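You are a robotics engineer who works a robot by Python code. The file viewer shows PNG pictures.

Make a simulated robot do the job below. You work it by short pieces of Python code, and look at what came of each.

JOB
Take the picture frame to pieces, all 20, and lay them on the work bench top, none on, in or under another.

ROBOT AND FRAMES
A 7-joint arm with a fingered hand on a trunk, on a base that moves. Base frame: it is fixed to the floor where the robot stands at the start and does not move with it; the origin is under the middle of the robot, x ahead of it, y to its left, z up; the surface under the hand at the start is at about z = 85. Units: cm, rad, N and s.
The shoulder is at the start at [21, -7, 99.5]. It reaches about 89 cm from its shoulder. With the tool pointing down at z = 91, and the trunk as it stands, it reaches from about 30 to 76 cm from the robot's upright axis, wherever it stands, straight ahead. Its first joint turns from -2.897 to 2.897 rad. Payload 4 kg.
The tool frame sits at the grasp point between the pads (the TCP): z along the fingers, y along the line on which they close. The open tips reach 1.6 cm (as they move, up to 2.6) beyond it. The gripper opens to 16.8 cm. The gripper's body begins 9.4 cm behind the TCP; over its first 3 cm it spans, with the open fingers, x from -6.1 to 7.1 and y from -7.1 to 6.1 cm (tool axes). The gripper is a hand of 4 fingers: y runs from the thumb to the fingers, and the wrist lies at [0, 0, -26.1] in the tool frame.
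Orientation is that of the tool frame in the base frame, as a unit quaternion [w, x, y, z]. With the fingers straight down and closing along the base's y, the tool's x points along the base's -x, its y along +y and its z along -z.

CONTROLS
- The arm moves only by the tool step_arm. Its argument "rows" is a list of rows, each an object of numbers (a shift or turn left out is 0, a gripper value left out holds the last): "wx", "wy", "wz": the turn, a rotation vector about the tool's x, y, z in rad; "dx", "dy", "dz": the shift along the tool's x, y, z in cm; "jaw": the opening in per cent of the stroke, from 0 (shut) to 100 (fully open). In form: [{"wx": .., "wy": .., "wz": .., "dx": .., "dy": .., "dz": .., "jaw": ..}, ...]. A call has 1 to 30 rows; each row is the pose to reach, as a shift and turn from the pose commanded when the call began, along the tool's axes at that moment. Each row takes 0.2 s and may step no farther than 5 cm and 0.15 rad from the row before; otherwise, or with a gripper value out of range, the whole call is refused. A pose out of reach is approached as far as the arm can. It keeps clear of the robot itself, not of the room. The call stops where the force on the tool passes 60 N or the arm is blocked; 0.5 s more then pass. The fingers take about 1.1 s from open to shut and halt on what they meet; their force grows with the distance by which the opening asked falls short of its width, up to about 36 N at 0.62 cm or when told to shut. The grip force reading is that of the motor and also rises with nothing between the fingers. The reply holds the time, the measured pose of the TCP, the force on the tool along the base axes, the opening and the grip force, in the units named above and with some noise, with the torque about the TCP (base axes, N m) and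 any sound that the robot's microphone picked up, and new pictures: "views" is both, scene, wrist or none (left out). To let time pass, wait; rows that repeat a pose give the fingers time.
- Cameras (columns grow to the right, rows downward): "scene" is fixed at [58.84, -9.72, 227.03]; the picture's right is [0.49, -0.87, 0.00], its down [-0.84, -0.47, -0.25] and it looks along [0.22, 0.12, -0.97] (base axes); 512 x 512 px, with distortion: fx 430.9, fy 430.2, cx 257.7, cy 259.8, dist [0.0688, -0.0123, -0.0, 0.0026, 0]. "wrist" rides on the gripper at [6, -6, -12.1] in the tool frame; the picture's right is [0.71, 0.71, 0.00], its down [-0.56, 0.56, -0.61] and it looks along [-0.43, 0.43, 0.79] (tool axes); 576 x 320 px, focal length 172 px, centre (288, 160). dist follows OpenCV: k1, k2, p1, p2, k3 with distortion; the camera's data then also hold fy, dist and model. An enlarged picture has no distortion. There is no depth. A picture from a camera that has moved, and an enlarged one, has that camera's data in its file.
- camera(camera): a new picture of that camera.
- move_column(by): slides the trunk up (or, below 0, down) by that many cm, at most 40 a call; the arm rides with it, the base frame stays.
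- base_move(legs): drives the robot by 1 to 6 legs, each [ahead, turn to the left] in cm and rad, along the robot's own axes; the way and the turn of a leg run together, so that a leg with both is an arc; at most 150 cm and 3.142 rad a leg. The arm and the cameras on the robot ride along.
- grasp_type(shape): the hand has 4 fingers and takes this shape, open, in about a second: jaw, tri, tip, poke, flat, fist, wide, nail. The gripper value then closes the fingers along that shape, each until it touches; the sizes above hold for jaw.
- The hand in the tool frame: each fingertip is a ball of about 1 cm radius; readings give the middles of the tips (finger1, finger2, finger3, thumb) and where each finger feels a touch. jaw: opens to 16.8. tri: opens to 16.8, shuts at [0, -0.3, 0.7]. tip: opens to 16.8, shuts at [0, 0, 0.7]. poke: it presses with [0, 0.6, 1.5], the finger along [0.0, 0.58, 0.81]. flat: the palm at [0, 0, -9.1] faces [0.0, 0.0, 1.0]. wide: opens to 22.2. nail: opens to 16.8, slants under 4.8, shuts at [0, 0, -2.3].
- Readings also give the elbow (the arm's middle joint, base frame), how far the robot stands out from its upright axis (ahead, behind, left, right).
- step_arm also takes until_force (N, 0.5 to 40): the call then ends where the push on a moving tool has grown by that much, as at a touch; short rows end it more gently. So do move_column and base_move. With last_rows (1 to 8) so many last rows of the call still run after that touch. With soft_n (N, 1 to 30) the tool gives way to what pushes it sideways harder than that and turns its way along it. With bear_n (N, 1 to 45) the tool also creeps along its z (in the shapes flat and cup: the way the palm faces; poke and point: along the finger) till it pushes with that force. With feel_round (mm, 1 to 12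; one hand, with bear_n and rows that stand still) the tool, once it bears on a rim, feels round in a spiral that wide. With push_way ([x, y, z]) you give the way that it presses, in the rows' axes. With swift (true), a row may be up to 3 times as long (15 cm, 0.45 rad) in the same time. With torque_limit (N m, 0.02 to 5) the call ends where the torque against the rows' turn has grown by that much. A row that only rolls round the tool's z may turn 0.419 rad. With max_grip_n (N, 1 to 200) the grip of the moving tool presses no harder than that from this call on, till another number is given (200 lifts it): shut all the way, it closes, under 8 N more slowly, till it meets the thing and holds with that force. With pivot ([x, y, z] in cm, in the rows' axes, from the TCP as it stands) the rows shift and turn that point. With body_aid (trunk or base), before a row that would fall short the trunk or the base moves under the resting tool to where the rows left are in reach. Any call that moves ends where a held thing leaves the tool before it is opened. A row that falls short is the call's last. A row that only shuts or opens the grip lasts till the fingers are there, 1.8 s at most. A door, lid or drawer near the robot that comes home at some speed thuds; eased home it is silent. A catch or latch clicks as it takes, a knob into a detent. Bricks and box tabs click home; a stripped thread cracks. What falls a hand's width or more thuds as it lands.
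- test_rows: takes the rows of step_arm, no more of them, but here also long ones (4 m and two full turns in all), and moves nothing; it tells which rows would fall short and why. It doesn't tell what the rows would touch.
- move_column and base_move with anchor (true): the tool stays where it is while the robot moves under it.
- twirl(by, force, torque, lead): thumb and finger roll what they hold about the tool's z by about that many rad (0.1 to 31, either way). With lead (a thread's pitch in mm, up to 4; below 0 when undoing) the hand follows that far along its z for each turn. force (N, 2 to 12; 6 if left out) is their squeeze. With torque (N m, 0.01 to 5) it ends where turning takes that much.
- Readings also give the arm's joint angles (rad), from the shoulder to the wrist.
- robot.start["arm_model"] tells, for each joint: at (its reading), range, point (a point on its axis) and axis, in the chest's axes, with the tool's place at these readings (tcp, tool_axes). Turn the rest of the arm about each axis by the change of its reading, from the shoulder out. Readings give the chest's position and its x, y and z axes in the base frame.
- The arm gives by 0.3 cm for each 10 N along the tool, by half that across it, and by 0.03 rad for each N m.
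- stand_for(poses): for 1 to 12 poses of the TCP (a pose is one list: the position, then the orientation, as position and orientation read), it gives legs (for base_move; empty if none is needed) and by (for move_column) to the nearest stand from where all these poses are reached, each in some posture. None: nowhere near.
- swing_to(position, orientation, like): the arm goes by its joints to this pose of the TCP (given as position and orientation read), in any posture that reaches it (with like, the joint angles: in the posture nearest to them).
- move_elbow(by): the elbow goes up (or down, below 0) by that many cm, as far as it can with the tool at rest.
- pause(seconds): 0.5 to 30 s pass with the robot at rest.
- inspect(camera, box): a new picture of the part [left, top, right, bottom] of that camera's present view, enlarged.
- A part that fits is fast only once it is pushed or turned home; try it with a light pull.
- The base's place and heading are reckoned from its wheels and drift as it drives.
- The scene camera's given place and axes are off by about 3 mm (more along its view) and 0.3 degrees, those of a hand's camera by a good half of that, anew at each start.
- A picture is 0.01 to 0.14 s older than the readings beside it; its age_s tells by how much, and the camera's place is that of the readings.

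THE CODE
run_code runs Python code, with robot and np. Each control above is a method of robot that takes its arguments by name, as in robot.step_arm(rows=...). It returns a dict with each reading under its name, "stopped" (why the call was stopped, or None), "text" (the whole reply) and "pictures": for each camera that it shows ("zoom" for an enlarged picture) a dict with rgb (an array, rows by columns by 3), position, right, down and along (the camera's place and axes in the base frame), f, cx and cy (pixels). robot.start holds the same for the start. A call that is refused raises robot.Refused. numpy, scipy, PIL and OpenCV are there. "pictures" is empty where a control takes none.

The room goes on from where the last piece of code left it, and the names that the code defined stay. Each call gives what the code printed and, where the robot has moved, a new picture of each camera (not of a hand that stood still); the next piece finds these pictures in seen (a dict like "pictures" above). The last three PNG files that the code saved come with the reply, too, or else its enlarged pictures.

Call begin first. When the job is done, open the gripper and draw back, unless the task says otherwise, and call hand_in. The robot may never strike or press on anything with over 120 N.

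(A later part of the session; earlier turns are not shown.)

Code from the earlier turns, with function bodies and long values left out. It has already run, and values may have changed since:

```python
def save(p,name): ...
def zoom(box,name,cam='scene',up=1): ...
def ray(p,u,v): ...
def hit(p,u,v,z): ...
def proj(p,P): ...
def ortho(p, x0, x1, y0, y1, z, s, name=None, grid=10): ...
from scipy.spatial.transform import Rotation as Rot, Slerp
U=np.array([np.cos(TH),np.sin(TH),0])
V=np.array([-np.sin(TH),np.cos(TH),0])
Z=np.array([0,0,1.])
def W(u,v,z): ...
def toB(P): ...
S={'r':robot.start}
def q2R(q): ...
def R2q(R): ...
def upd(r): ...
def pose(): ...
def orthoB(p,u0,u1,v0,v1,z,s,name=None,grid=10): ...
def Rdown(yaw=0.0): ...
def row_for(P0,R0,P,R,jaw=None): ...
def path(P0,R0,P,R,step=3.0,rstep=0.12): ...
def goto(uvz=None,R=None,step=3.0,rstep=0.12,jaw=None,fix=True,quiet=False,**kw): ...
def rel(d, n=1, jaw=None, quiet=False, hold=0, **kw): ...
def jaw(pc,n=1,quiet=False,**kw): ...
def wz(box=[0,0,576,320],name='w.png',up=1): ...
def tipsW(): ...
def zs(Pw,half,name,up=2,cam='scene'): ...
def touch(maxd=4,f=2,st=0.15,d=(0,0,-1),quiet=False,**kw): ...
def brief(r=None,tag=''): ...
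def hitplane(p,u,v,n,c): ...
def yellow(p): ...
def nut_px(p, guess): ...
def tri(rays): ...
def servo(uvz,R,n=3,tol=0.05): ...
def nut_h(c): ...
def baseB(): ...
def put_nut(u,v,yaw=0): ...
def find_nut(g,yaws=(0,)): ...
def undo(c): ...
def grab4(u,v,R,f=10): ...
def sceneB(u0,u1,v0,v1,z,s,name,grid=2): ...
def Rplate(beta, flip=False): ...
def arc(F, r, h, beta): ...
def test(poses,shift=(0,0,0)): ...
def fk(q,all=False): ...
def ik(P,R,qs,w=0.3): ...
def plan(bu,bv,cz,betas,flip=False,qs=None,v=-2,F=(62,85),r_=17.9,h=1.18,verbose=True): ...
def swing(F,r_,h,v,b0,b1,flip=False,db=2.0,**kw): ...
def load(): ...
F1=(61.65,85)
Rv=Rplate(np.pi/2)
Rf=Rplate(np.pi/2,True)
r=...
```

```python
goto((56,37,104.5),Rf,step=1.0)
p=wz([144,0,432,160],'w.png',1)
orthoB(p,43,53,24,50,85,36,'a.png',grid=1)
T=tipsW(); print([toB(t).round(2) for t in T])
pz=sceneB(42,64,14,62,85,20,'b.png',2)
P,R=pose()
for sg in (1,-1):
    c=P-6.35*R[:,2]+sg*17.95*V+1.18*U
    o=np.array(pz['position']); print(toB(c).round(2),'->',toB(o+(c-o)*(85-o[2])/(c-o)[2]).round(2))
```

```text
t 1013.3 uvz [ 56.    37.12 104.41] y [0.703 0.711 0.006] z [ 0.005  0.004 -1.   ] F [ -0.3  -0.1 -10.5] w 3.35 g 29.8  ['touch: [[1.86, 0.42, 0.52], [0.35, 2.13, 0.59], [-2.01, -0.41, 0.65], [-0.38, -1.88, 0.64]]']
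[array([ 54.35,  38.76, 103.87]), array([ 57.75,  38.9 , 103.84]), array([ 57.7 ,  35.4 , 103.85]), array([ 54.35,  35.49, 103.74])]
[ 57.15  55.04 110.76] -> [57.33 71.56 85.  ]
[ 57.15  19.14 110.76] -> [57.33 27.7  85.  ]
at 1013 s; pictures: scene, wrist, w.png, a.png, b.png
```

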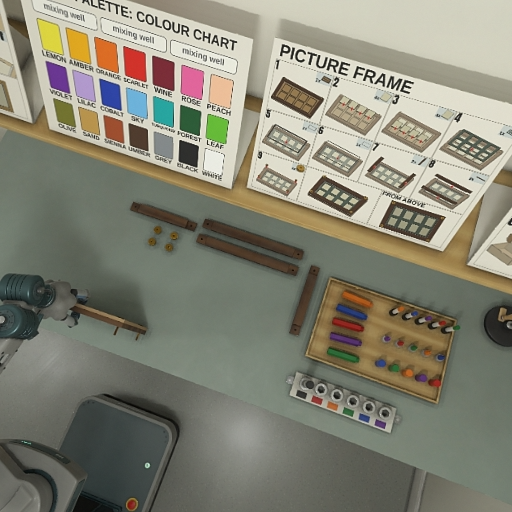

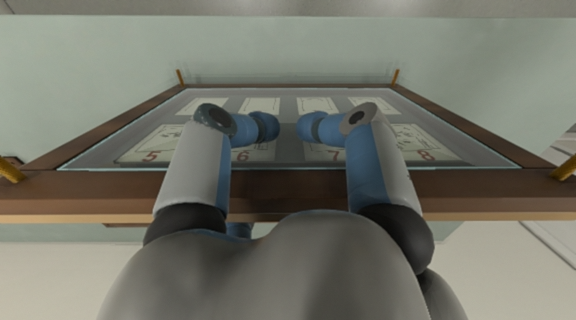

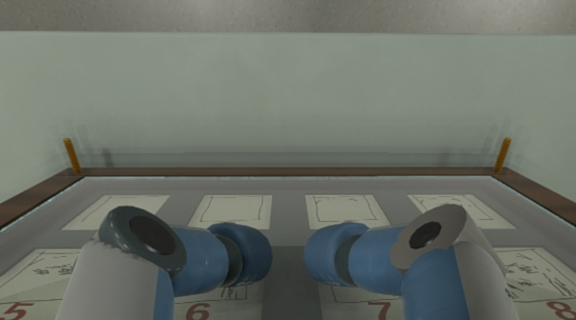

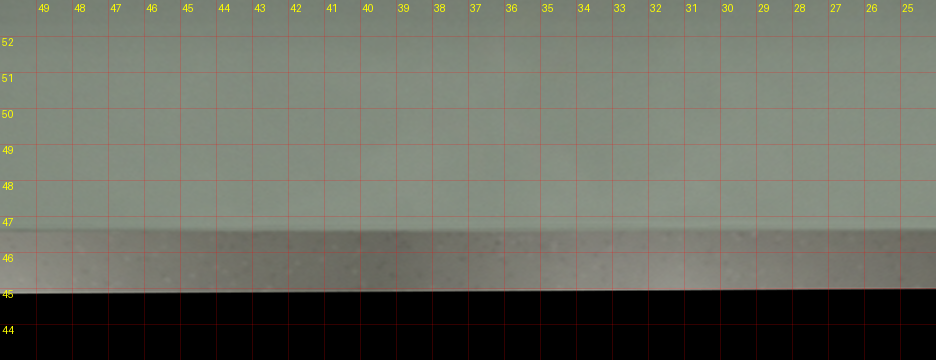

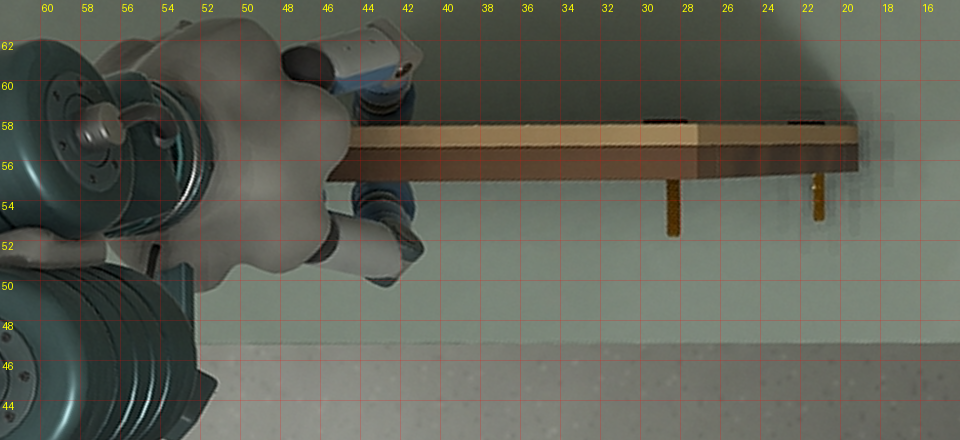

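```python
FA=(62.8,85); FB=(60.2,85); VL=37.0
a=arc(FA,17.55,1.18,np.radians(86))
goto((a[0],VL,a[1]+0.8),Rplate(np.radians(86),True),step=0.8,rstep=0.03)
r=touch(1.5,3,0.1); load(); print('expected z',a[1])
```

```text
t 1016.5 uvz [ 62.68  36.97 103.33] y [0.704 0.708 0.045] z [ 0.068 -0.004 -0.998] F [  0.7   0.2 -10.7] w 3.35 g 29.8  ['touch: [[1.85, 0.46, 0.47], [0.41, 2.11, 0.51], [-1.97, -0.43, 0.59], [-0.36, -1.91, 0.6]]']
 t 1018.7 uvz [ 62.73  36.98 102.75] y [0.706 0.707 0.047] z [ 0.067 -0.001 -0.998] F [  0.6   0.5 -10.7] w 3.35 g 29.7 STOP:stopped in row 8: the force on the tool changed by as much as was aske ['touch: [[1.91, 0.44, 0.44], [0.39, 2.15, 0.57], [-2.09, -0.39, 0.64], [-0.35, -1.94, 0.63]]']
mean F [  0.04   0.23 -10.94] T [0.   0.07 0.01] touch [[1.92, 0.37, 0.47], [0.31, 2.06, 0.62], [-2.04, -0.46, 0.54], [-0.43, -1.92, 0.56]] q [-1.025, 1.22, 0.799, 0.728, -0.461, 1.543, -0.532]
expected z 102.58956172107798
at 1020 s; pictures: scene, wrist
```

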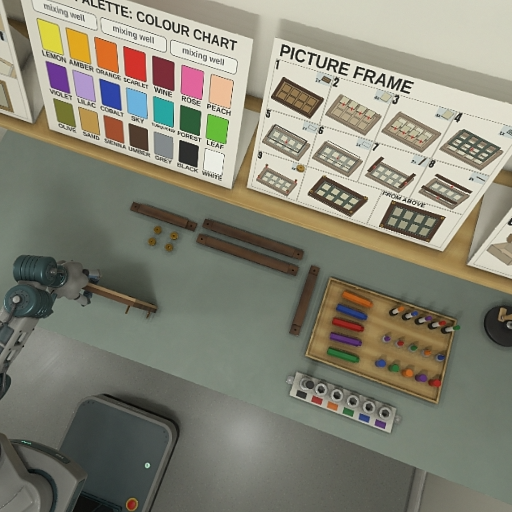

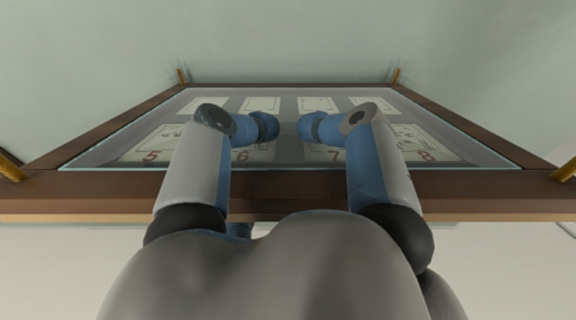

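```python
r=swing(FA,17.62,1.18,VL,86,60,True,db=1.5); load()
r=upd(robot.move_column(by=-6,anchor=True)); brief(); print(r['chest position'])
r=upd(robot.base_move(legs=[[-15,0]],anchor=True)); brief(); print(baseB()); load()
wz([108,0,468,200],'a.png',1);
```

```text
t 1023.9 uvz [ 55.06  36.94 101.07] y [0.614 0.705 0.356] z [ 0.5    0.002 -0.866] F [ 0.1  0.7 -6.8] w 3.35 g 29.5  ['touch: [[1.89, 0.37, 0.52], [0.36, 2.05, 0.57], [-1.96, -0.42, 0.6], [-0.47, -1.92, 0.64]]']
mean F [ 0.77  0.6  -6.07] T [-0.03  0.01  0.03] touch [[1.92, 0.43, 0.55], [0.35, 2.12, 0.65], [-1.93, -0.27, 0.61], [-0.39, -1.92, 0.65]] q [-2.229, 2.36, 0.73, 1.026, -0.108, 0.864, -0.822]
 t 1026.6 uvz [ 55.01  36.92 101.09] y [0.614 0.705 0.356] z [ 0.5    0.002 -0.866] F [-0.3  0.6 -6.7] w 3.35 g 30.1  ['touch: [[1.89, 0.45, 0.52], [0.34, 2.09, 0.63], [-2.0, -0.36, 0.6], [-0.33, -1.9, 0.64]]']
[-7.58, 28.95, 102.54]
 t 1030.9 uvz [ 54.87  37.05 100.98] y [0.614 0.705 0.356] z [ 0.5    0.002 -0.866] F [ 1.3 -0.6 -5. ] w 3.35 g 29.6  ['touch: [[1.99, 0.34, 0.5], [0.4, 2.07, 0.62], [-1.87, -0.42, 0.58], [-0.44, -1.92, 0.57]]']
[-17.56876216  30.01237738  -0.00988467]
mean F [ 0.36 -0.23 -6.89] T [-0.02  0.04 -0.08] touch [[1.91, 0.48, 0.55], [0.39, 2.05, 0.65], [-1.99, -0.38, 0.61], [-0.41, -1.91, 0.57]] q [-1.33, 1.543, 0.88, 0.564, -0.288, 1.173, -0.71]
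at 1032 s; pictures: scene, wrist, a.png
```

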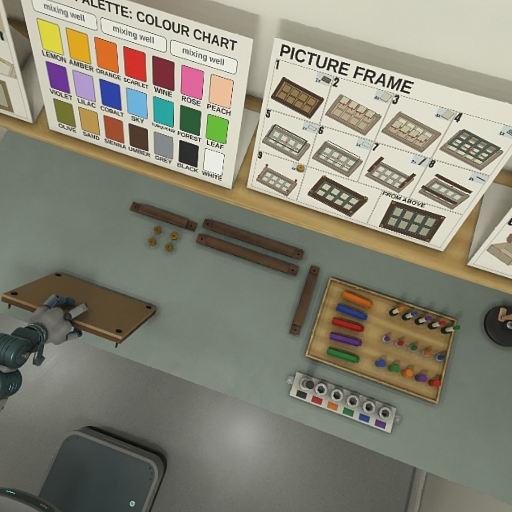

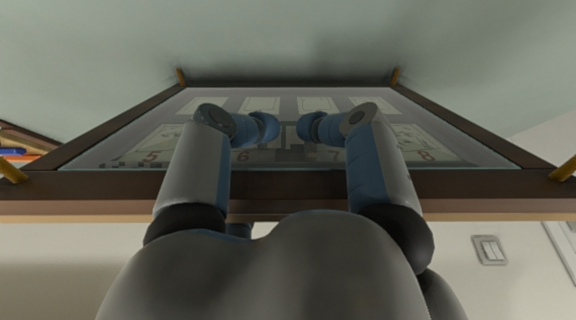

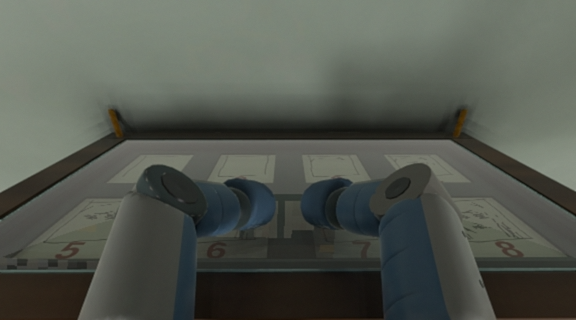

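```python
def tswing(F,r_,h,v,bs,flip):
    poses=[]
    for b in np.radians(bs):
        a=arc(F,r_,h,b); poses.append(((a[0],v,a[1]),Rplate(b,flip)))
    return test(poses)
print(arc(FA,17.62,1.18,np.radians(55)),arc(FB,16.12,3.33,np.radians(55)))
t=tswing(FB,16.12,3.33,VL,[55,50,45,40,35],True); print(t)
if t.startswith('every'):
    r=swing(FB,16.12,3.33,VL,56,35,True,db=1.5); load()
    wz([108,0,468,200],'a.png',1)
    bb=baseB(); print(bb, S['r']['chest position'])
    for du in (0,-10,-15,-20):
        poses=[]
        for b in np.radians([35,25,15,5,0,-9]):
            a=arc(FB,16.12,3.33,b); poses.append(((a[0],VL,a[1]),Rplate(b,True)))
        poses.append(((34,VL,84.5),Rplate(-0.15,True)))
        print(du,test(poses,(-du,0,0))[:200])
```

```text
[ 53.6601826  100.11027922] [ 53.68172415 100.11474049]
every row is in reach
 t 1035.2 uvz [48.92 36.94 97.09] y [0.404 0.706 0.581] z [ 0.822 -0.001 -0.57 ] F [-0.9  0.6 -5.6] w 3.39 g 29.7  ['touch: [[1.91, 0.32, 0.48], [0.36, 2.07, 0.51], [-1.99, -0.43, 0.55], [-0.4, -1.91, 0.5]]']
mean F [-0.62 -0.44 -5.36] T [-0.04 -0.11  0.02] touch [[1.88, 0.39, 0.52], [0.41, 2.07, 0.52], [-2.01, -0.32, 0.62], [-0.43, -1.87, 0.41]] q [-2.15, 2.304, 0.752, 1.189, -0.136, 0.241, -0.846]
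[-17.56876216  30.01237738  -0.00988467] [-22.35, 26.52, 102.33]
0 would fall short: row 7 (row 7: joint 2, 5 at its end (1 is at the shoulder); short by 9.4 cm and 0.0 rad; another posture of the arm reaches the last pose; with body_aid the robot looks for a place f
-10 every row is in reach
-15 every row is in reach
-20 every row is in reach
at 1036 s; pictures: scene, wrist, a.png
```

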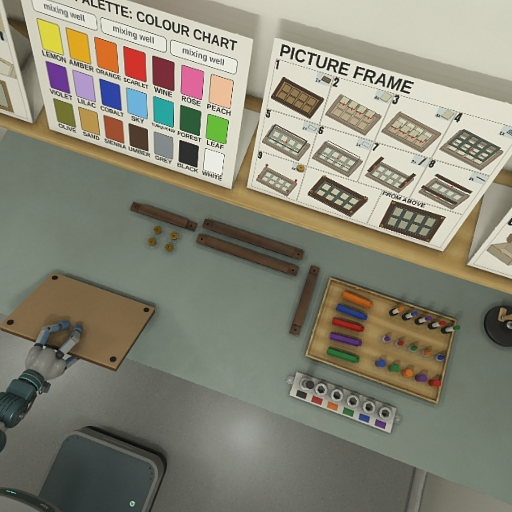

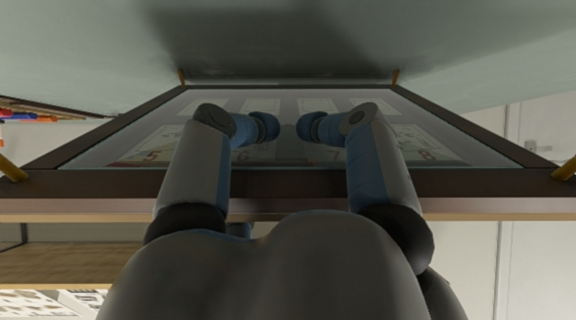

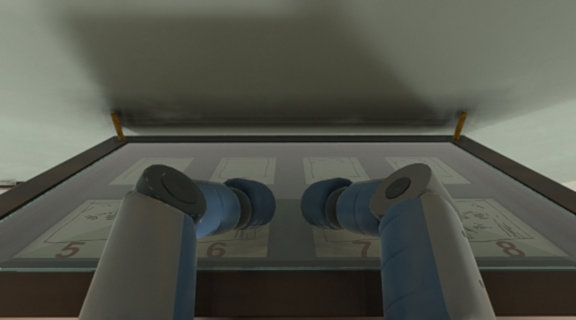

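```python
r=upd(robot.base_move(legs=[[-16,0]],anchor=True)); brief(); print(baseB()); load()
t=tswing(FB,16.12,3.33,VL,[35,25,15,5,0,-9],True); print(t)
if t.startswith('every'):
    r=swing(FB,16.12,3.33,VL,35,10,True,db=1.2); load()
    p=wz([108,0,468,200],'a.png',2)
    print([toB(t).round(2) for t in tipsW()], toB(p['position']))
    pz=sceneB(36,64,14,58,88,20,'b.png',2)
```

```text
t 1040.7 uvz [48.86 37.05 97.13] y [0.407 0.706 0.579] z [ 0.821 -0.005 -0.571] F [-0.6  0.1 -5.5] w 3.38 g 30.1  ['touch: [[1.82, 0.36, 0.49], [0.35, 2.18, 0.51], [-1.96, -0.45, 0.54], [-0.34, -1.91, 0.48]]']
[-33.62286732  29.93551725  -0.00988467]
mean F [ 0.6   0.46 -6.78] T [-0.01  0.01  0.01] touch [[1.82, 0.41, 0.43], [0.38, 2.16, 0.47], [-2.0, -0.41, 0.51], [-0.46, -1.83, 0.59]] q [-1.407, 1.6, 1.023, 0.695, -0.187, 0.468, -0.819]
every row is in reach
 t 1047.3 uvz [44.87 36.98 91.07] y [0.124 0.708 0.696] z [ 0.984  0.    -0.176] F [-0.5 -0.3 -6.6] w 3.45 g 30.5  ['touch: [[1.93, 0.36, 0.5], [0.47, 2.06, 0.58], [-1.96, -0.41, 0.56], [-0.31, -1.87, 0.44]]']
mean F [-0.8   0.57 -6.09] T [-0.07 -0.05  0.01] touch [[1.91, 0.41, 0.47], [0.45, 2.1, 0.62], [-1.97, -0.39, 0.59], [-0.4, -1.87, 0.54]] q [-1.871, 2.066, 1.225, 0.871, -0.215, -0.337, -0.894]
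[array([45.11, 38.62, 89.36]), array([45.63, 38.69, 92.68]), array([45.58, 35.26, 92.65]), array([45.06, 35.4 , 89.38])] [31.42415751 36.91862978 84.87      ]
at 1048 s; pictures: scene, wrist, a.png, b.png
```

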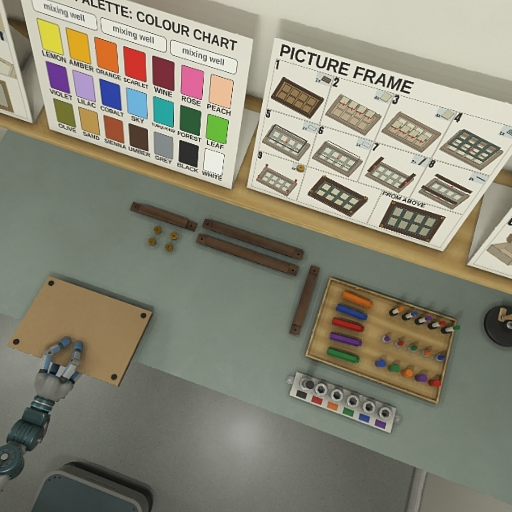

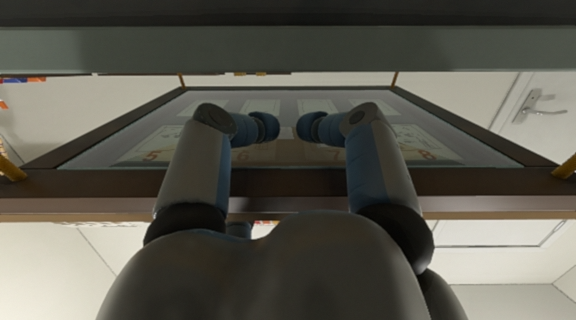

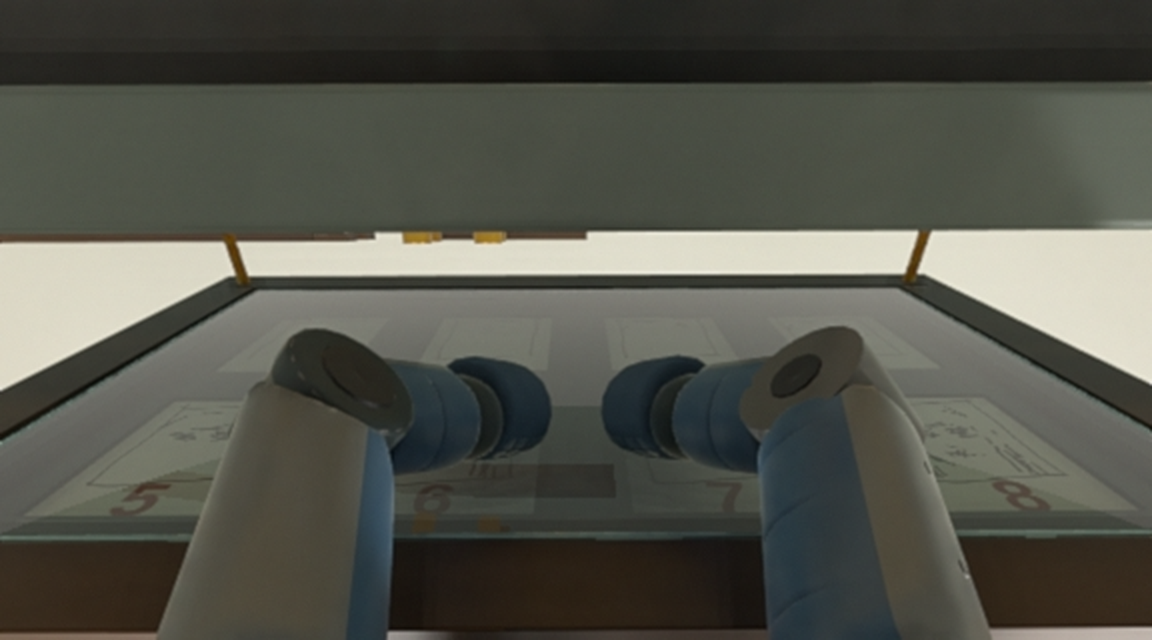

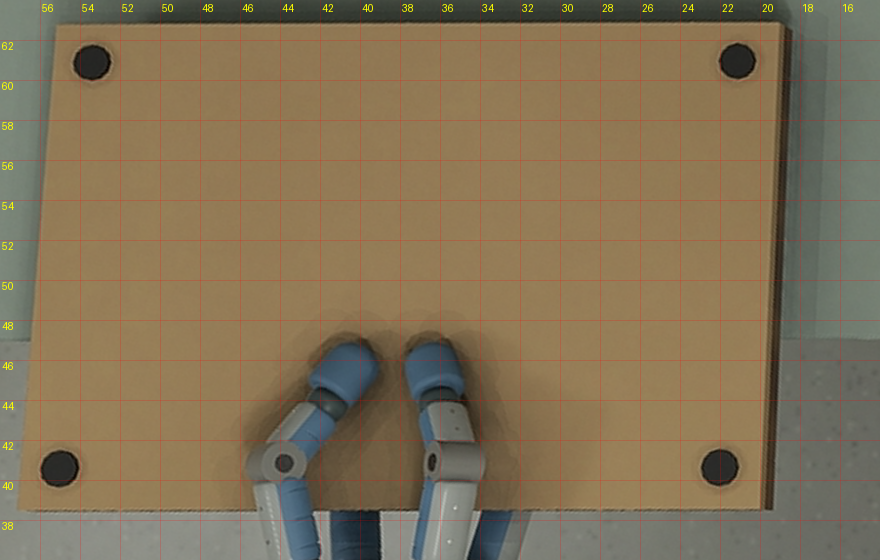

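```python
r=swing(FB,16.12,3.33,VL,10,-5,True,db=1.0,until_force=6); load()
if not r['stopped']:
    r=swing(FB,16.12,3.33,VL,-5,-10.5,True,db=0.3,until_force=4); load()
print([toB(t).round(2) for t in tipsW()])
p=wz([108,0,468,200],'a.png',2)
```

```text
t 1051.8 uvz [43.89 37.09 86.88] y [-0.063  0.707  0.705] z [ 0.996 -0.002  0.091] F [ 1.7 -0.7 -7.8] w 3.43 g 29.8  ['touch: [[1.87, 0.41, 0.51], [0.36, 2.1, 0.53], [-2.02, -0.41, 0.44], [-0.41, -1.92, 0.52]]']
mean F [-0.6  -0.27 -7.06] T [-0.12 -0.04  0.01] touch [[1.94, 0.42, 0.48], [0.4, 2.11, 0.53], [-2.04, -0.41, 0.53], [-0.37, -1.93, 0.51]] q [-1.841, 2.058, 1.491, 0.768, -0.312, -0.757, -0.983]
 t 1057.3 uvz [43.81 36.88 85.64] y [-0.119  0.707  0.697] z [ 0.985 -0.003  0.171] F [-0.9 -0.  -3.1] w 3.43 g 30.4 STOP:stopped in row 19: the force on the tool changed by as much as was ask ['touch: [[1.92, 0.36, 0.41], [0.4, 2.11, 0.61], [-2.13, -0.36, 0.51], [-0.38, -1.89, 0.54]]']
mean F [-0.64 -0.7  -2.71] T [-0.24  0.07  0.  ] touch [[1.9, 0.44, 0.51], [0.41, 2.11, 0.64], [-2.13, -0.44, 0.49], [-0.41, -1.85, 0.53]] q [-1.772, 2.009, 1.599, 0.688, -0.38, -0.86, -1.033]
[array([44.62, 38.54, 84.12]), array([43.98, 38.61, 87.42]), array([43.93, 35.18, 87.36]), array([44.56, 35.31, 84.12])]
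at 1058 s; pictures: scene, wrist, a.png
```

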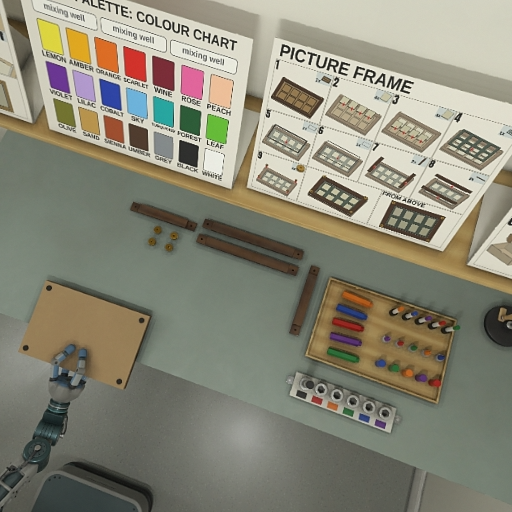

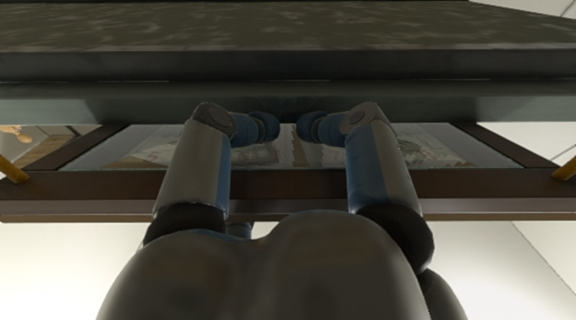

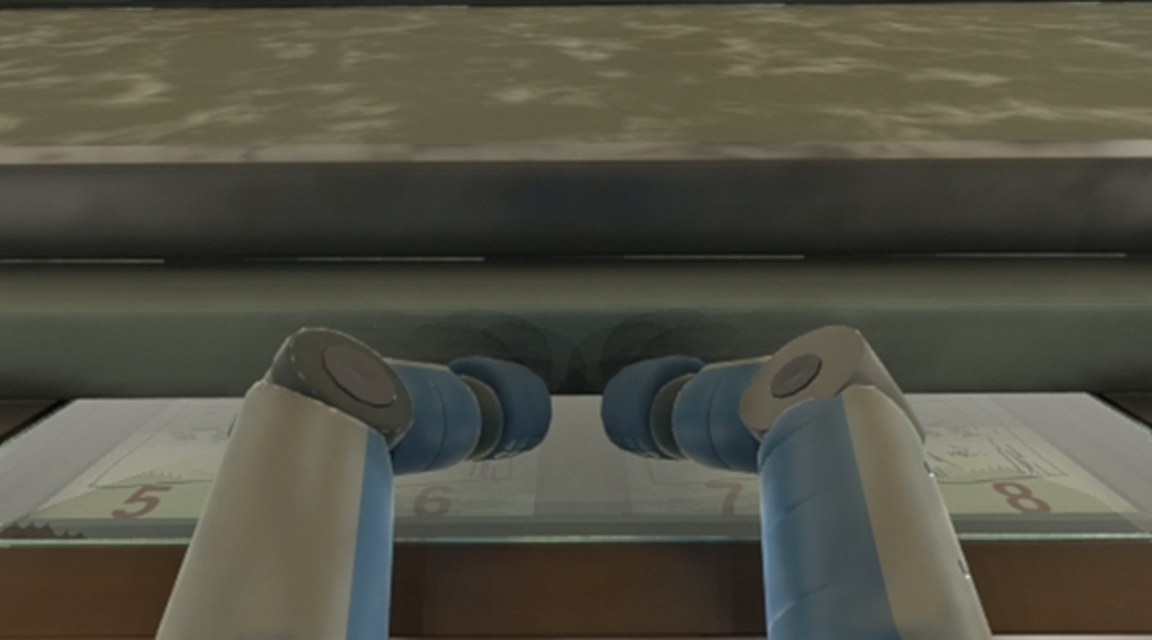

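```python
for f in (18,10,4):
    r=jaw(0,n=3,max_grip_n=f,quiet=True); brief()
r=jaw(24,n=2); load()
r=upd(robot.pause(seconds=2)); load()
p=wz([108,0,468,200],'a.png',2)
```

```text
t 1059.4 uvz [43.79 36.89 85.65] y [-0.122  0.705  0.699] z [ 0.985 -0.001  0.173] F [-1.  -0.  -2.5] w 3.43 g 18.3  ['mean force: [-0.63, -0.75, -2.92]', 'touch: [[1.91, 0.43, 0.48], [0.38, 2.11, 0.63], [-2.06, -0.42, 0.57], [-0.39, -1.89, 0.56]]']
 t 1060.6 uvz [43.76 36.89 85.65] y [-0.123  0.705  0.699] z [ 0.985 -0.001  0.174] F [-1.8 -0.8 -3.1] w 3.39 g 10.0  ['mean force: [-1.33, -0.69, -2.84]', 'touch: [[2.02, 0.55, 0.66], [0.38, 2.12, 0.56], [-2.16, -0.35, 0.58], [-0.43, -1.98, 0.61]]']
 t 1061.7 uvz [43.77 36.93 85.55] y [-0.125  0.702  0.701] z [0.985 0.002 0.174] F [-2.1  0.2 -3. ] w 3.25 g 4.3  ['mean force: [-2.36, -0.79, -3.19]', 'touch: [[1.97, 0.48, 0.57], [0.43, 2.09, 0.78], [-2.14, -0.5, 0.6], [-0.5, -2.02, 0.59]]']
 t 1063.5 uvz [43.89 36.9  85.52] y [-0.123  0.709  0.694] z [ 0.984 -0.002  0.176] F [0.6 0.9 0.2] w 3.99 g 0.1  ['mean force: [-1.08, 0.23, -0.87]', 'touch: [None, None, [-2.29, -0.66, 0.66], None]']
[[2.82, 0.02, 0.65], [-0.02, 3.06, 0.69], [-2.88, 0.02, 0.71], [-0.03, -2.86, 0.55]]
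mean F [-0.13  0.06  1.48] T [ 0.01 -0.01 -0.01] touch [None, [0.59, 2.45, 0.54], [-2.31, -0.58, 0.63], None] q [-1.766, 2.005, 1.606, 0.682, -0.384, -0.864, -1.04]
mean F [-0.38 -0.31  1.76] T [-0.04 -0.01  0.  ] touch [None, [0.62, 2.25, 0.6], [-2.31, -0.56, 0.63], None] q [-1.766, 2.005, 1.606, 0.682, -0.384, -0.864, -1.04]
at 1068 s; pictures: scene, wrist, a.png
```

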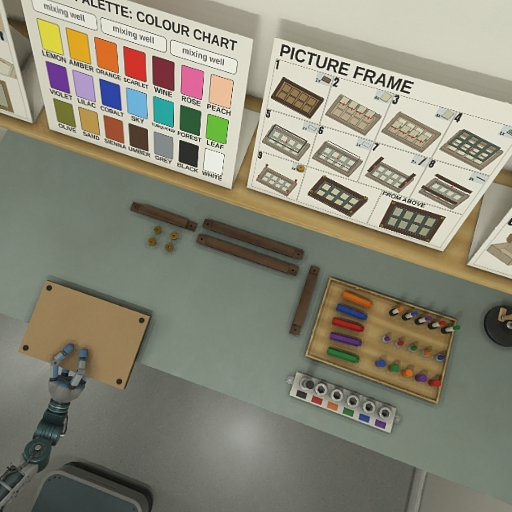

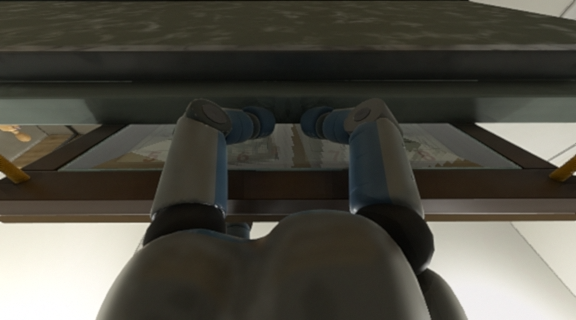

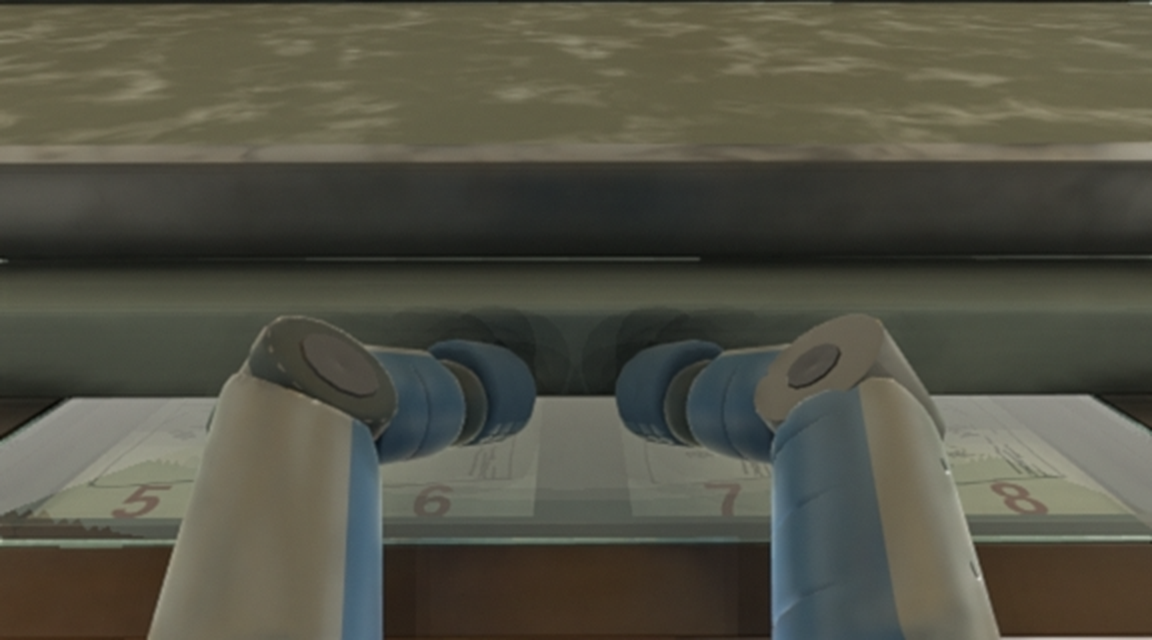

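```python
jaw(36,max_grip_n=10)
P0,R0=pose()
r=upd(robot.step_arm(rows=[dict(dz=-0.6*i) for i in range(1,19)])); brief()
Rpush=np.stack([Z,-V,U],1); print(np.linalg.det(Rpush))
print(Rot.from_matrix(pose()[1].T@Rpush).magnitude(),Rot.from_matrix(pose()[1].T@np.stack([-Z,V,U],1)).magnitude())
Rpush=np.stack([-Z,V,U],1)
print(test([((33,VL,84.5),Rpush),((42,VL,85.9),Rpush)]))
pz=sceneB(34,64,14,58,87,20,'b.png',2)
```

```text
t 1068.3 uvz [43.69 36.93 85.47] y [-0.125  0.707  0.696] z [0.984 0.001 0.176] F [-0.2  1.1 -0.4] w 6.2 g 0.1  ['mean force: [-0.13, 0.28, 0.71]']
[[3.89, 0.08, 0.58], [0.05, 3.98, 0.72], [-3.99, -0.02, 0.59], [-0.01, -4.01, 0.57]]
 t 1072.4 uvz [33.07 36.99 83.66] y [-0.124  0.708  0.695] z [0.984 0.    0.176] F [ 1.3 -0.1  0.8] w 6.16 g 0.1  
1.0
2.3607492292766095 0.8026582248697334
every row is in reach
at 1072 s; pictures: scene, wrist, b.png
```

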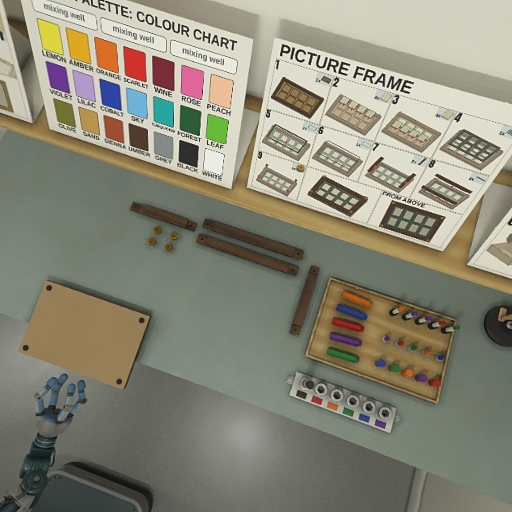

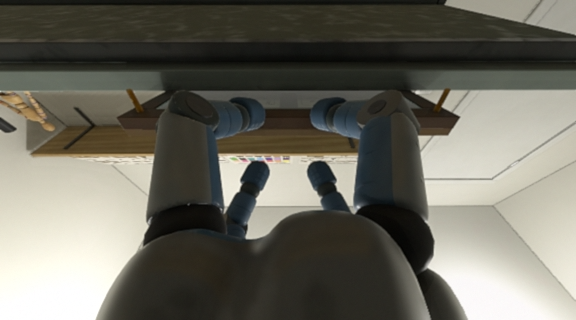

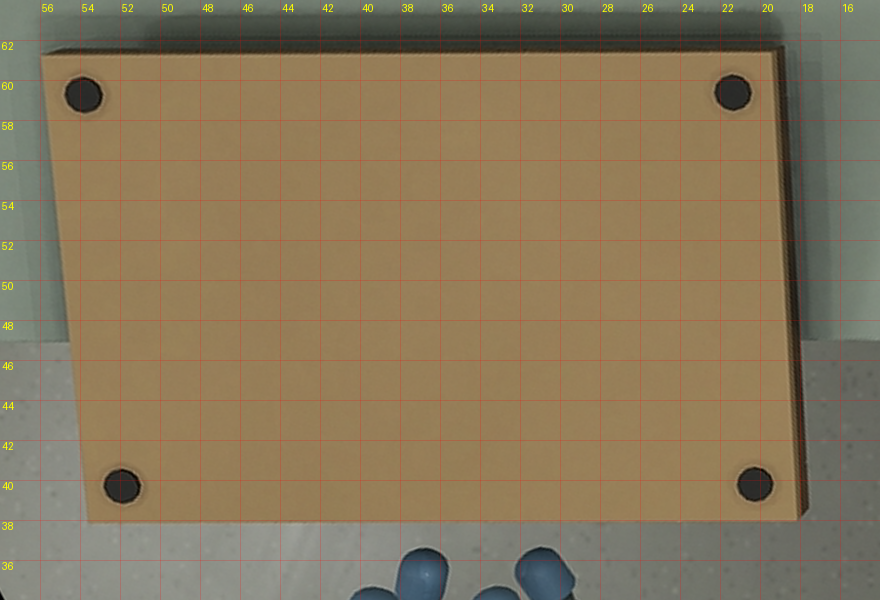

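```python
goto((33,VL,84.6),Rpush,rstep=0.08)
r=upd(robot.grasp_type(shape='tip')); jaw(85,max_grip_n=200)
servo((33.5,VL,84.6),Rpush)
r=touch(3.5,1.5,0.2,d=(1,0,0))
print([toB(t).round(2) for t in tipsW()])
p=wz(name='a.png',up=2)
```

```text
t 1075.5 uvz [32.86 37.08 84.46] y [ 0.007  1.    -0.005] z [ 1.    -0.007  0.005] F [-0.3 -1.   0.2] w 6.16 g 0.1  
 t 1078.0 uvz [32.86 37.04 84.46] y [ 0.004  1.    -0.002] z [ 1.    -0.004  0.003] F [ 0.1  0.3 -1. ] w 14.33 g 0.0  ['mean force: [-0.16, -0.04, 0.06]']
[[12.41, -0.02, -1.34], [0.02, 7.94, 0.7], [-12.42, -0.04, -1.33], [0.07, -8.03, 0.68]]
 t 1082.9 uvz [36.09 37.06 84.64] y [-0.001  1.    -0.004] z [ 1.     0.001 -0.002] F [ 0.3 -0.1  0.3] w 14.39 g 0.1 STOP:stopped in row 14: the force on the tool changed by as much as was ask 
[array([34.72, 36.99, 72.23]), array([36.8 , 45.15, 84.6 ]), array([34.78, 37.07, 97.06]), array([36.82, 28.92, 84.71])]
at 1083 s; pictures: scene, wrist, a.png
```

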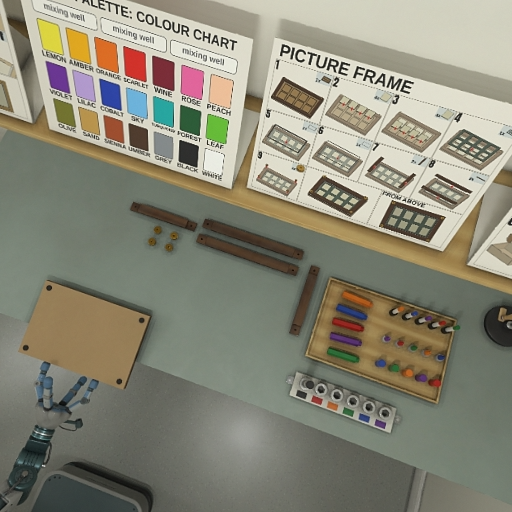

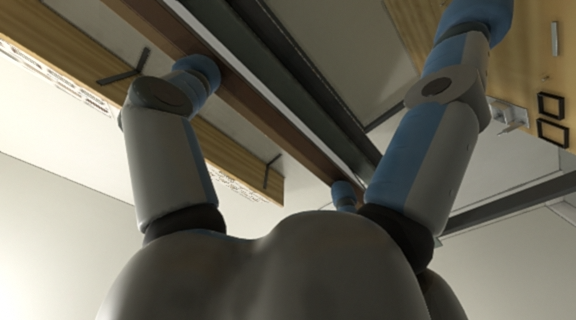

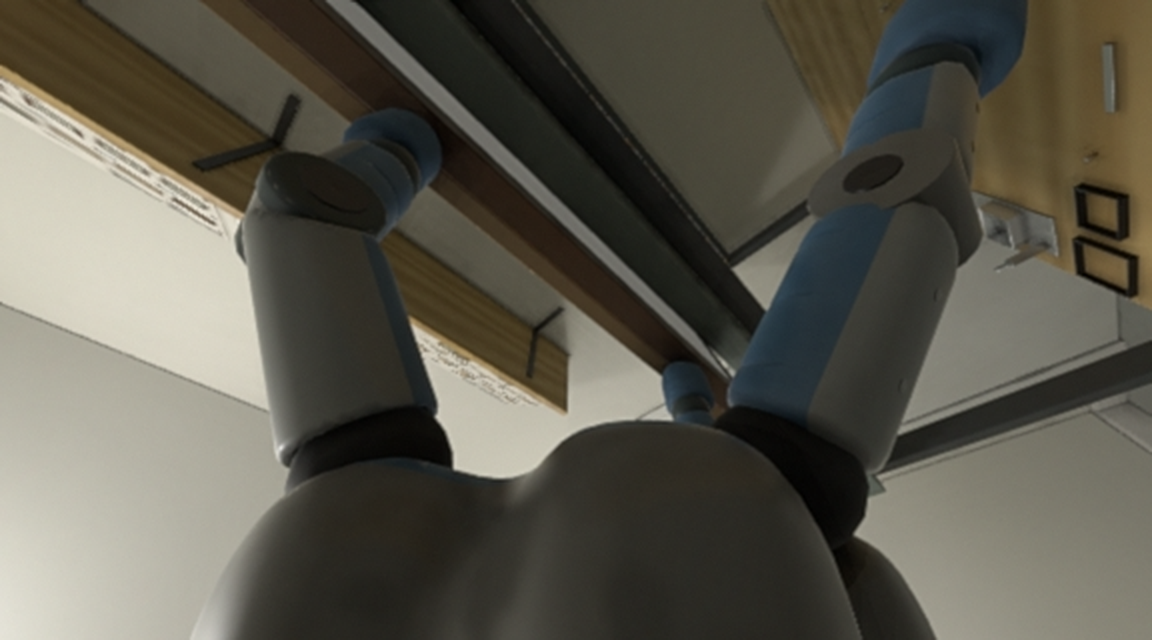

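```python
def pushrows(o0,o1,n):
    P0,R0=pose(); rows=[]
    for o in np.linspace(o0,o1,n+1)[1:]:
        rows.append(row_for(P0,R0,W(36.09+8.9-o,VL,85-o*2.15/(22.4-o)+1.1),Rpush))
    return rows
r=upd(robot.step_arm(rows=pushrows(8.9,6.5,14),until_force=14)); brief()
if not r['stopped']:
    r=upd(robot.step_arm(rows=pushrows(6.5,3.2,18),until_force=12)); brief()
print(r['text'][-300:])
rel((-2,0,0),4)
p=wz(name='a.png',up=2)
pz=sceneB(38,70,14,58,88,20,'b.png',2)
```

```text
t 1086.1 uvz [38.32 36.93 85.35] y [ 0.001  1.    -0.002] z [ 1.    -0.001  0.007] F [-3.   0.3 -0.5] w 14.22 g 0.0  ['touch: [None, [-0.52, 8.68, 1.48], None, [-0.48, -8.72, 1.54]]']
 t 1090.3 uvz [41.81 36.97 85.76] y [0.001 1.    0.005] z [ 1.    -0.001 -0.004] F [-1.8 -0.1 -0.1] w 14.36 g 0.1  ['touch: [None, [-0.45, 8.68, 1.49], None, [-0.39, -8.55, 1.42]]']
ow a turn about the tool's z of: [5.934, -1.222]
trunk travel left (down, up): [-52.0, 7.0]
robot x, y, heading: [-38.2, 23.82, 0.16]
stands out: [77.1, 25.5, 26.7, 26.7]
chest position: [-38.29, 24.09, 103.6]
chest axes: [[0.9873, 0.1591, 0.0002], [-0.1591, 0.9873, -0.0001], [-0.0002, 0.0001, 1.0]]
 t 1091.6 uvz [39.86 36.93 85.74] y [0.003 1.    0.003] z [ 1.    -0.003 -0.003] F [0.4 0.7 0.6] w 14.41 g 0.1
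at 1092 s; pictures: scene, wrist, a.png, b.png
```

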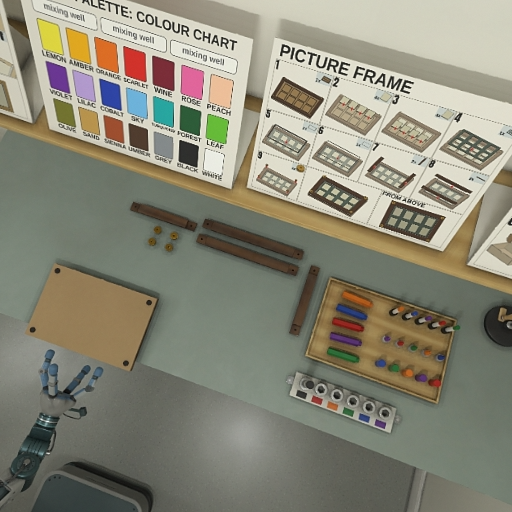

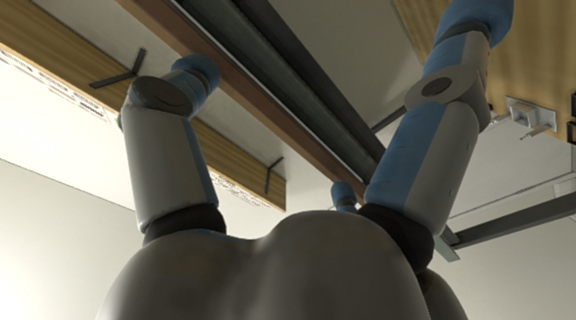

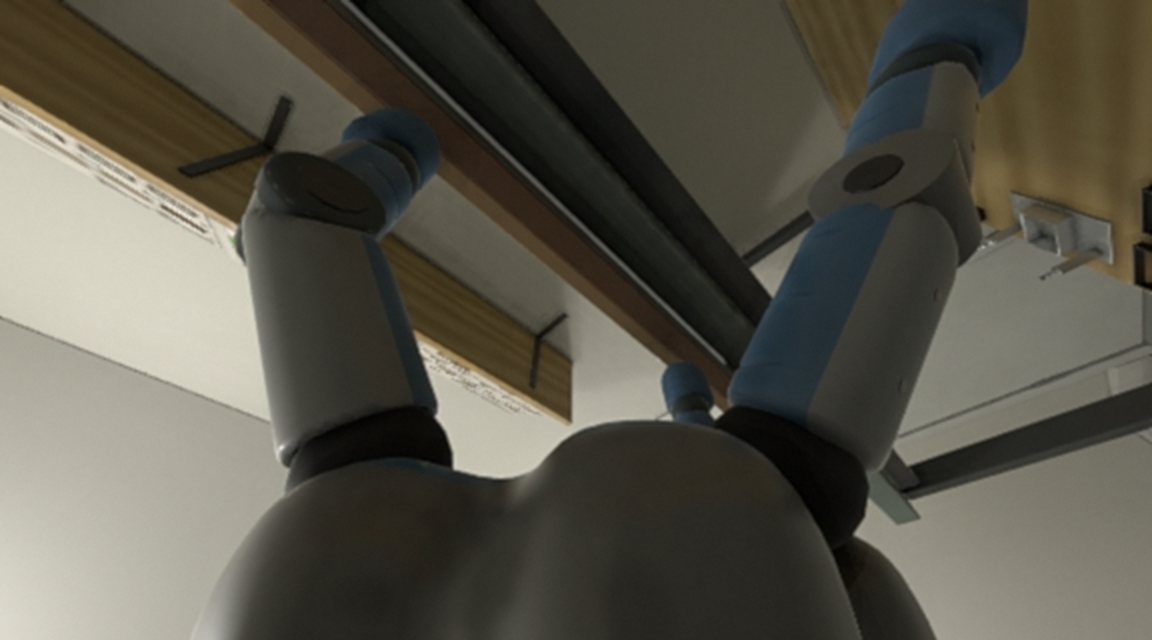

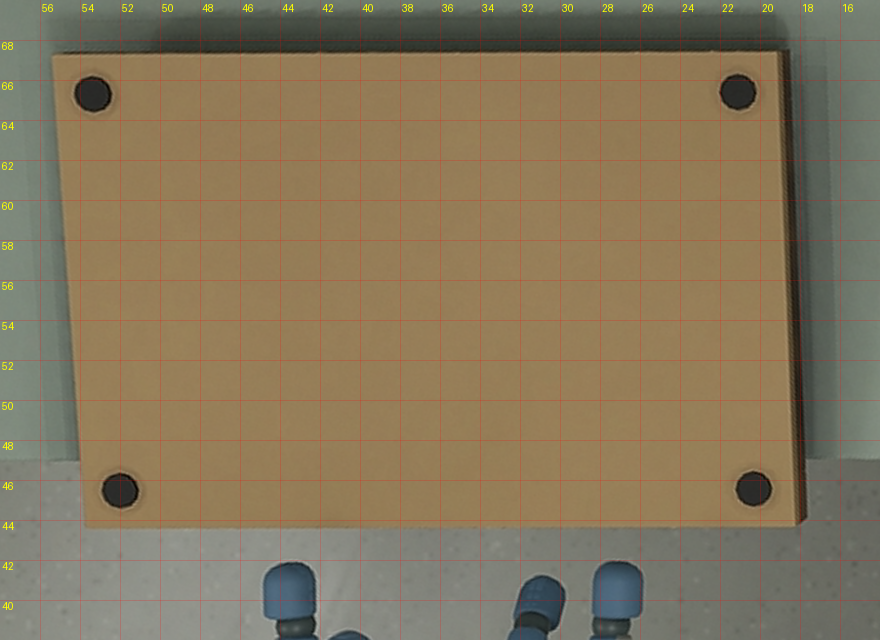

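```python
rel((-2,0,0),3,quiet=True)
r=upd(robot.grasp_type(shape='jaw')); jaw(38,quiet=True)
Rg=Rplate(np.radians(-6.4),True)
goto((39.5,37.05,85.35),Rg,rstep=0.08); servo((39.5,37.05,85.35),Rg)
p=wz([108,0,468,200],'a.png',2)
r=rel((4.3,0,0.48),10,until_force=2)
servo((43.8,37.05,85.85),Rg); brief()
p=wz([108,0,468,200],'b.png',2)
print([toB(t).round(2) for t in tipsW()])
```

```text
t 1098.8 uvz [39.34 36.98 85.3 ] y [-0.08   0.707  0.703] z [ 0.993 -0.001  0.114] F [-0.3 -0.6  0.9] w 6.27 g 0.0  
 t 1103.2 uvz [43.99 37.03 85.92] y [-0.082  0.707  0.702] z [0.994 0.005 0.111] F [ 0.3 -0.2 -0.3] w 6.27 g 0.1  
 t 1105.0 uvz [43.64 37.26 85.95] y [-0.085  0.706  0.704] z [0.993 0.002 0.118] F [-0.5  0.3  0. ] w 6.27 g 0.0  
[array([44.7 , 40.18, 83.13]), array([43.92, 40.12, 88.91]), array([44.  , 34.35, 88.93]), array([44.66, 34.28, 83.09])]
at 1105 s; pictures: scene, wrist, a.png, b.png
```

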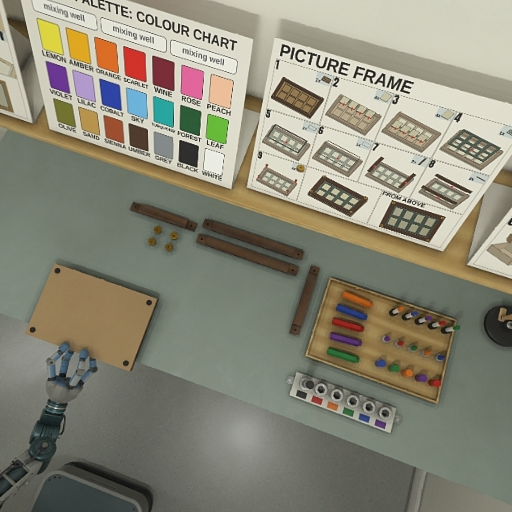

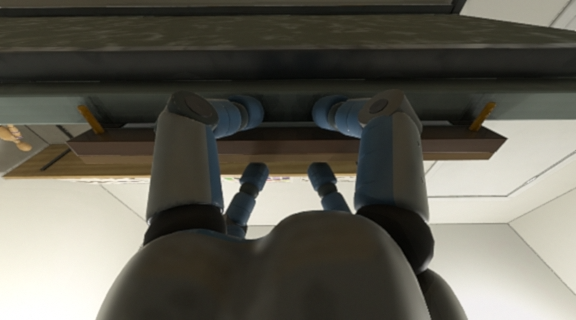

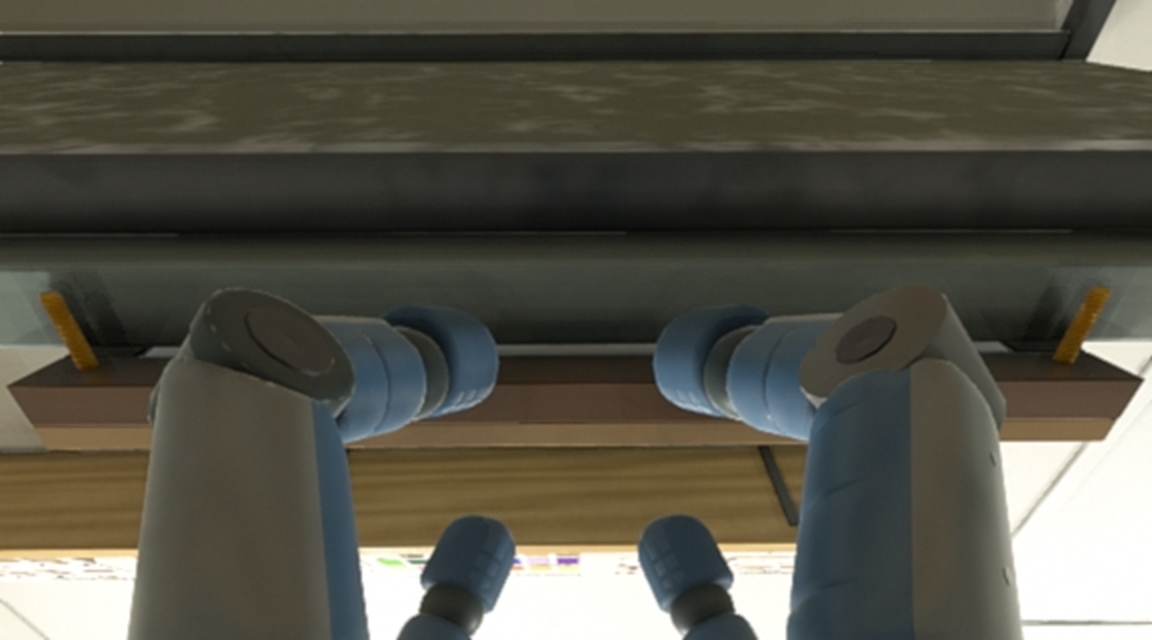

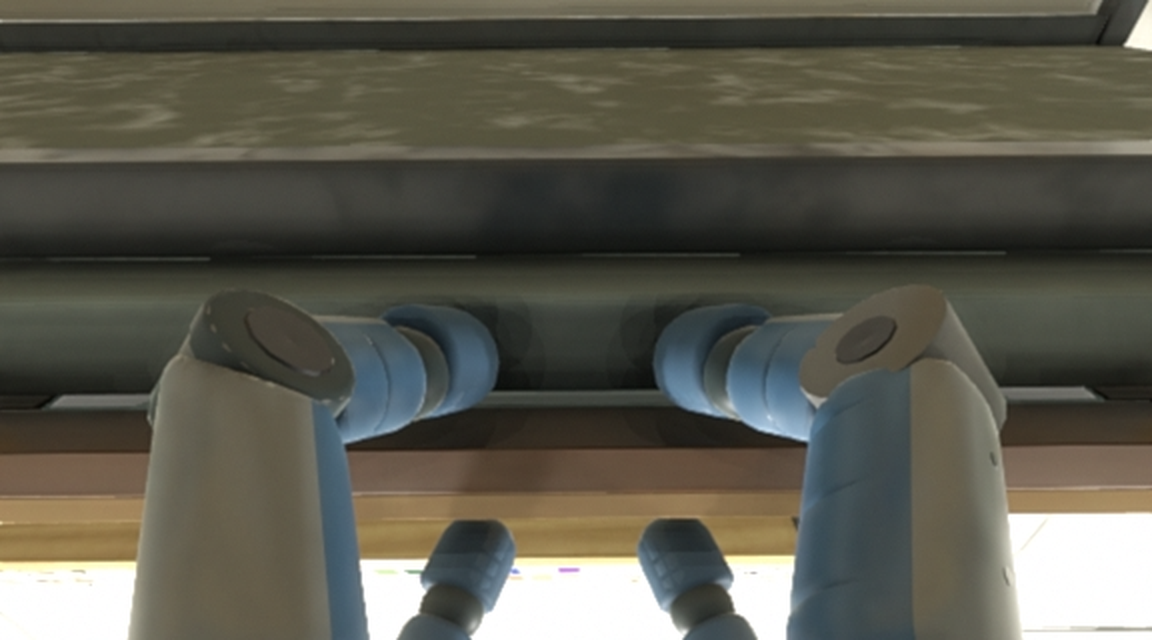

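```python
for uu in (43.0,43.3,43.6):
    print(uu,[toB(hitplane(p,288,y/2,U,uu))[2].round(2) for y in (449,492,519)])
print('pane edge/bench edge at z=85',toB(hit(p,288,404/2,85)),toB(hit(p,288,390/2,85)))
rel((0.22,-0.15,-0.08),1)
jaw(0,max_grip_n=8); load()
p=wz([108,0,468,200],'b.png',2)
```

```text
43.0 [np.float64(84.11), np.float64(85.48), np.float64(86.44)]
43.3 [np.float64(84.34), np.float64(85.75), np.float64(86.75)]
43.6 [np.float64(84.58), np.float64(86.03), np.float64(87.05)]
pane edge/bench edge at z=85 [46.21052365 37.17150486 85.        ] [46.94618088 37.17324397 85.        ]
 t 1105.6 uvz [43.84 36.89 85.86] y [-0.085  0.706  0.704] z [0.993 0.002 0.118] F [-0.1  0.3  0.2] w 6.27 g 0.1  
 t 1107.1 uvz [43.94 36.9  85.79] y [-0.085  0.706  0.704] z [0.993 0.002 0.118] F [ 1.3 -0.9  0. ] w 3.23 g 8.7  ['mean force: [0.11, 0.0, -0.17]', 'touch: [[2.04, 0.55, 0.64], [0.54, 2.24, 0.69], [-2.28, -0.49, 0.64], [-0.47, -2.01, 0.8]]']
[[2.62, 0.06, 0.52], [0.0, 2.8, 0.72], [-2.78, 0.04, 0.78], [0.02, -2.47, 0.78]]
mean F [ 0.65 -0.88  0.11] T [ 0.03 -0.01 -0.04] touch [[2.0, 0.58, 0.66], [0.46, 2.07, 0.77], [-2.2, -0.54, 0.74], [-0.46, -1.98, 0.74]] q [-1.466, 1.775, 1.447, 1.103, -0.632, -1.012, -1.299]
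at 1108 s; pictures: scene, wrist, b.png
```

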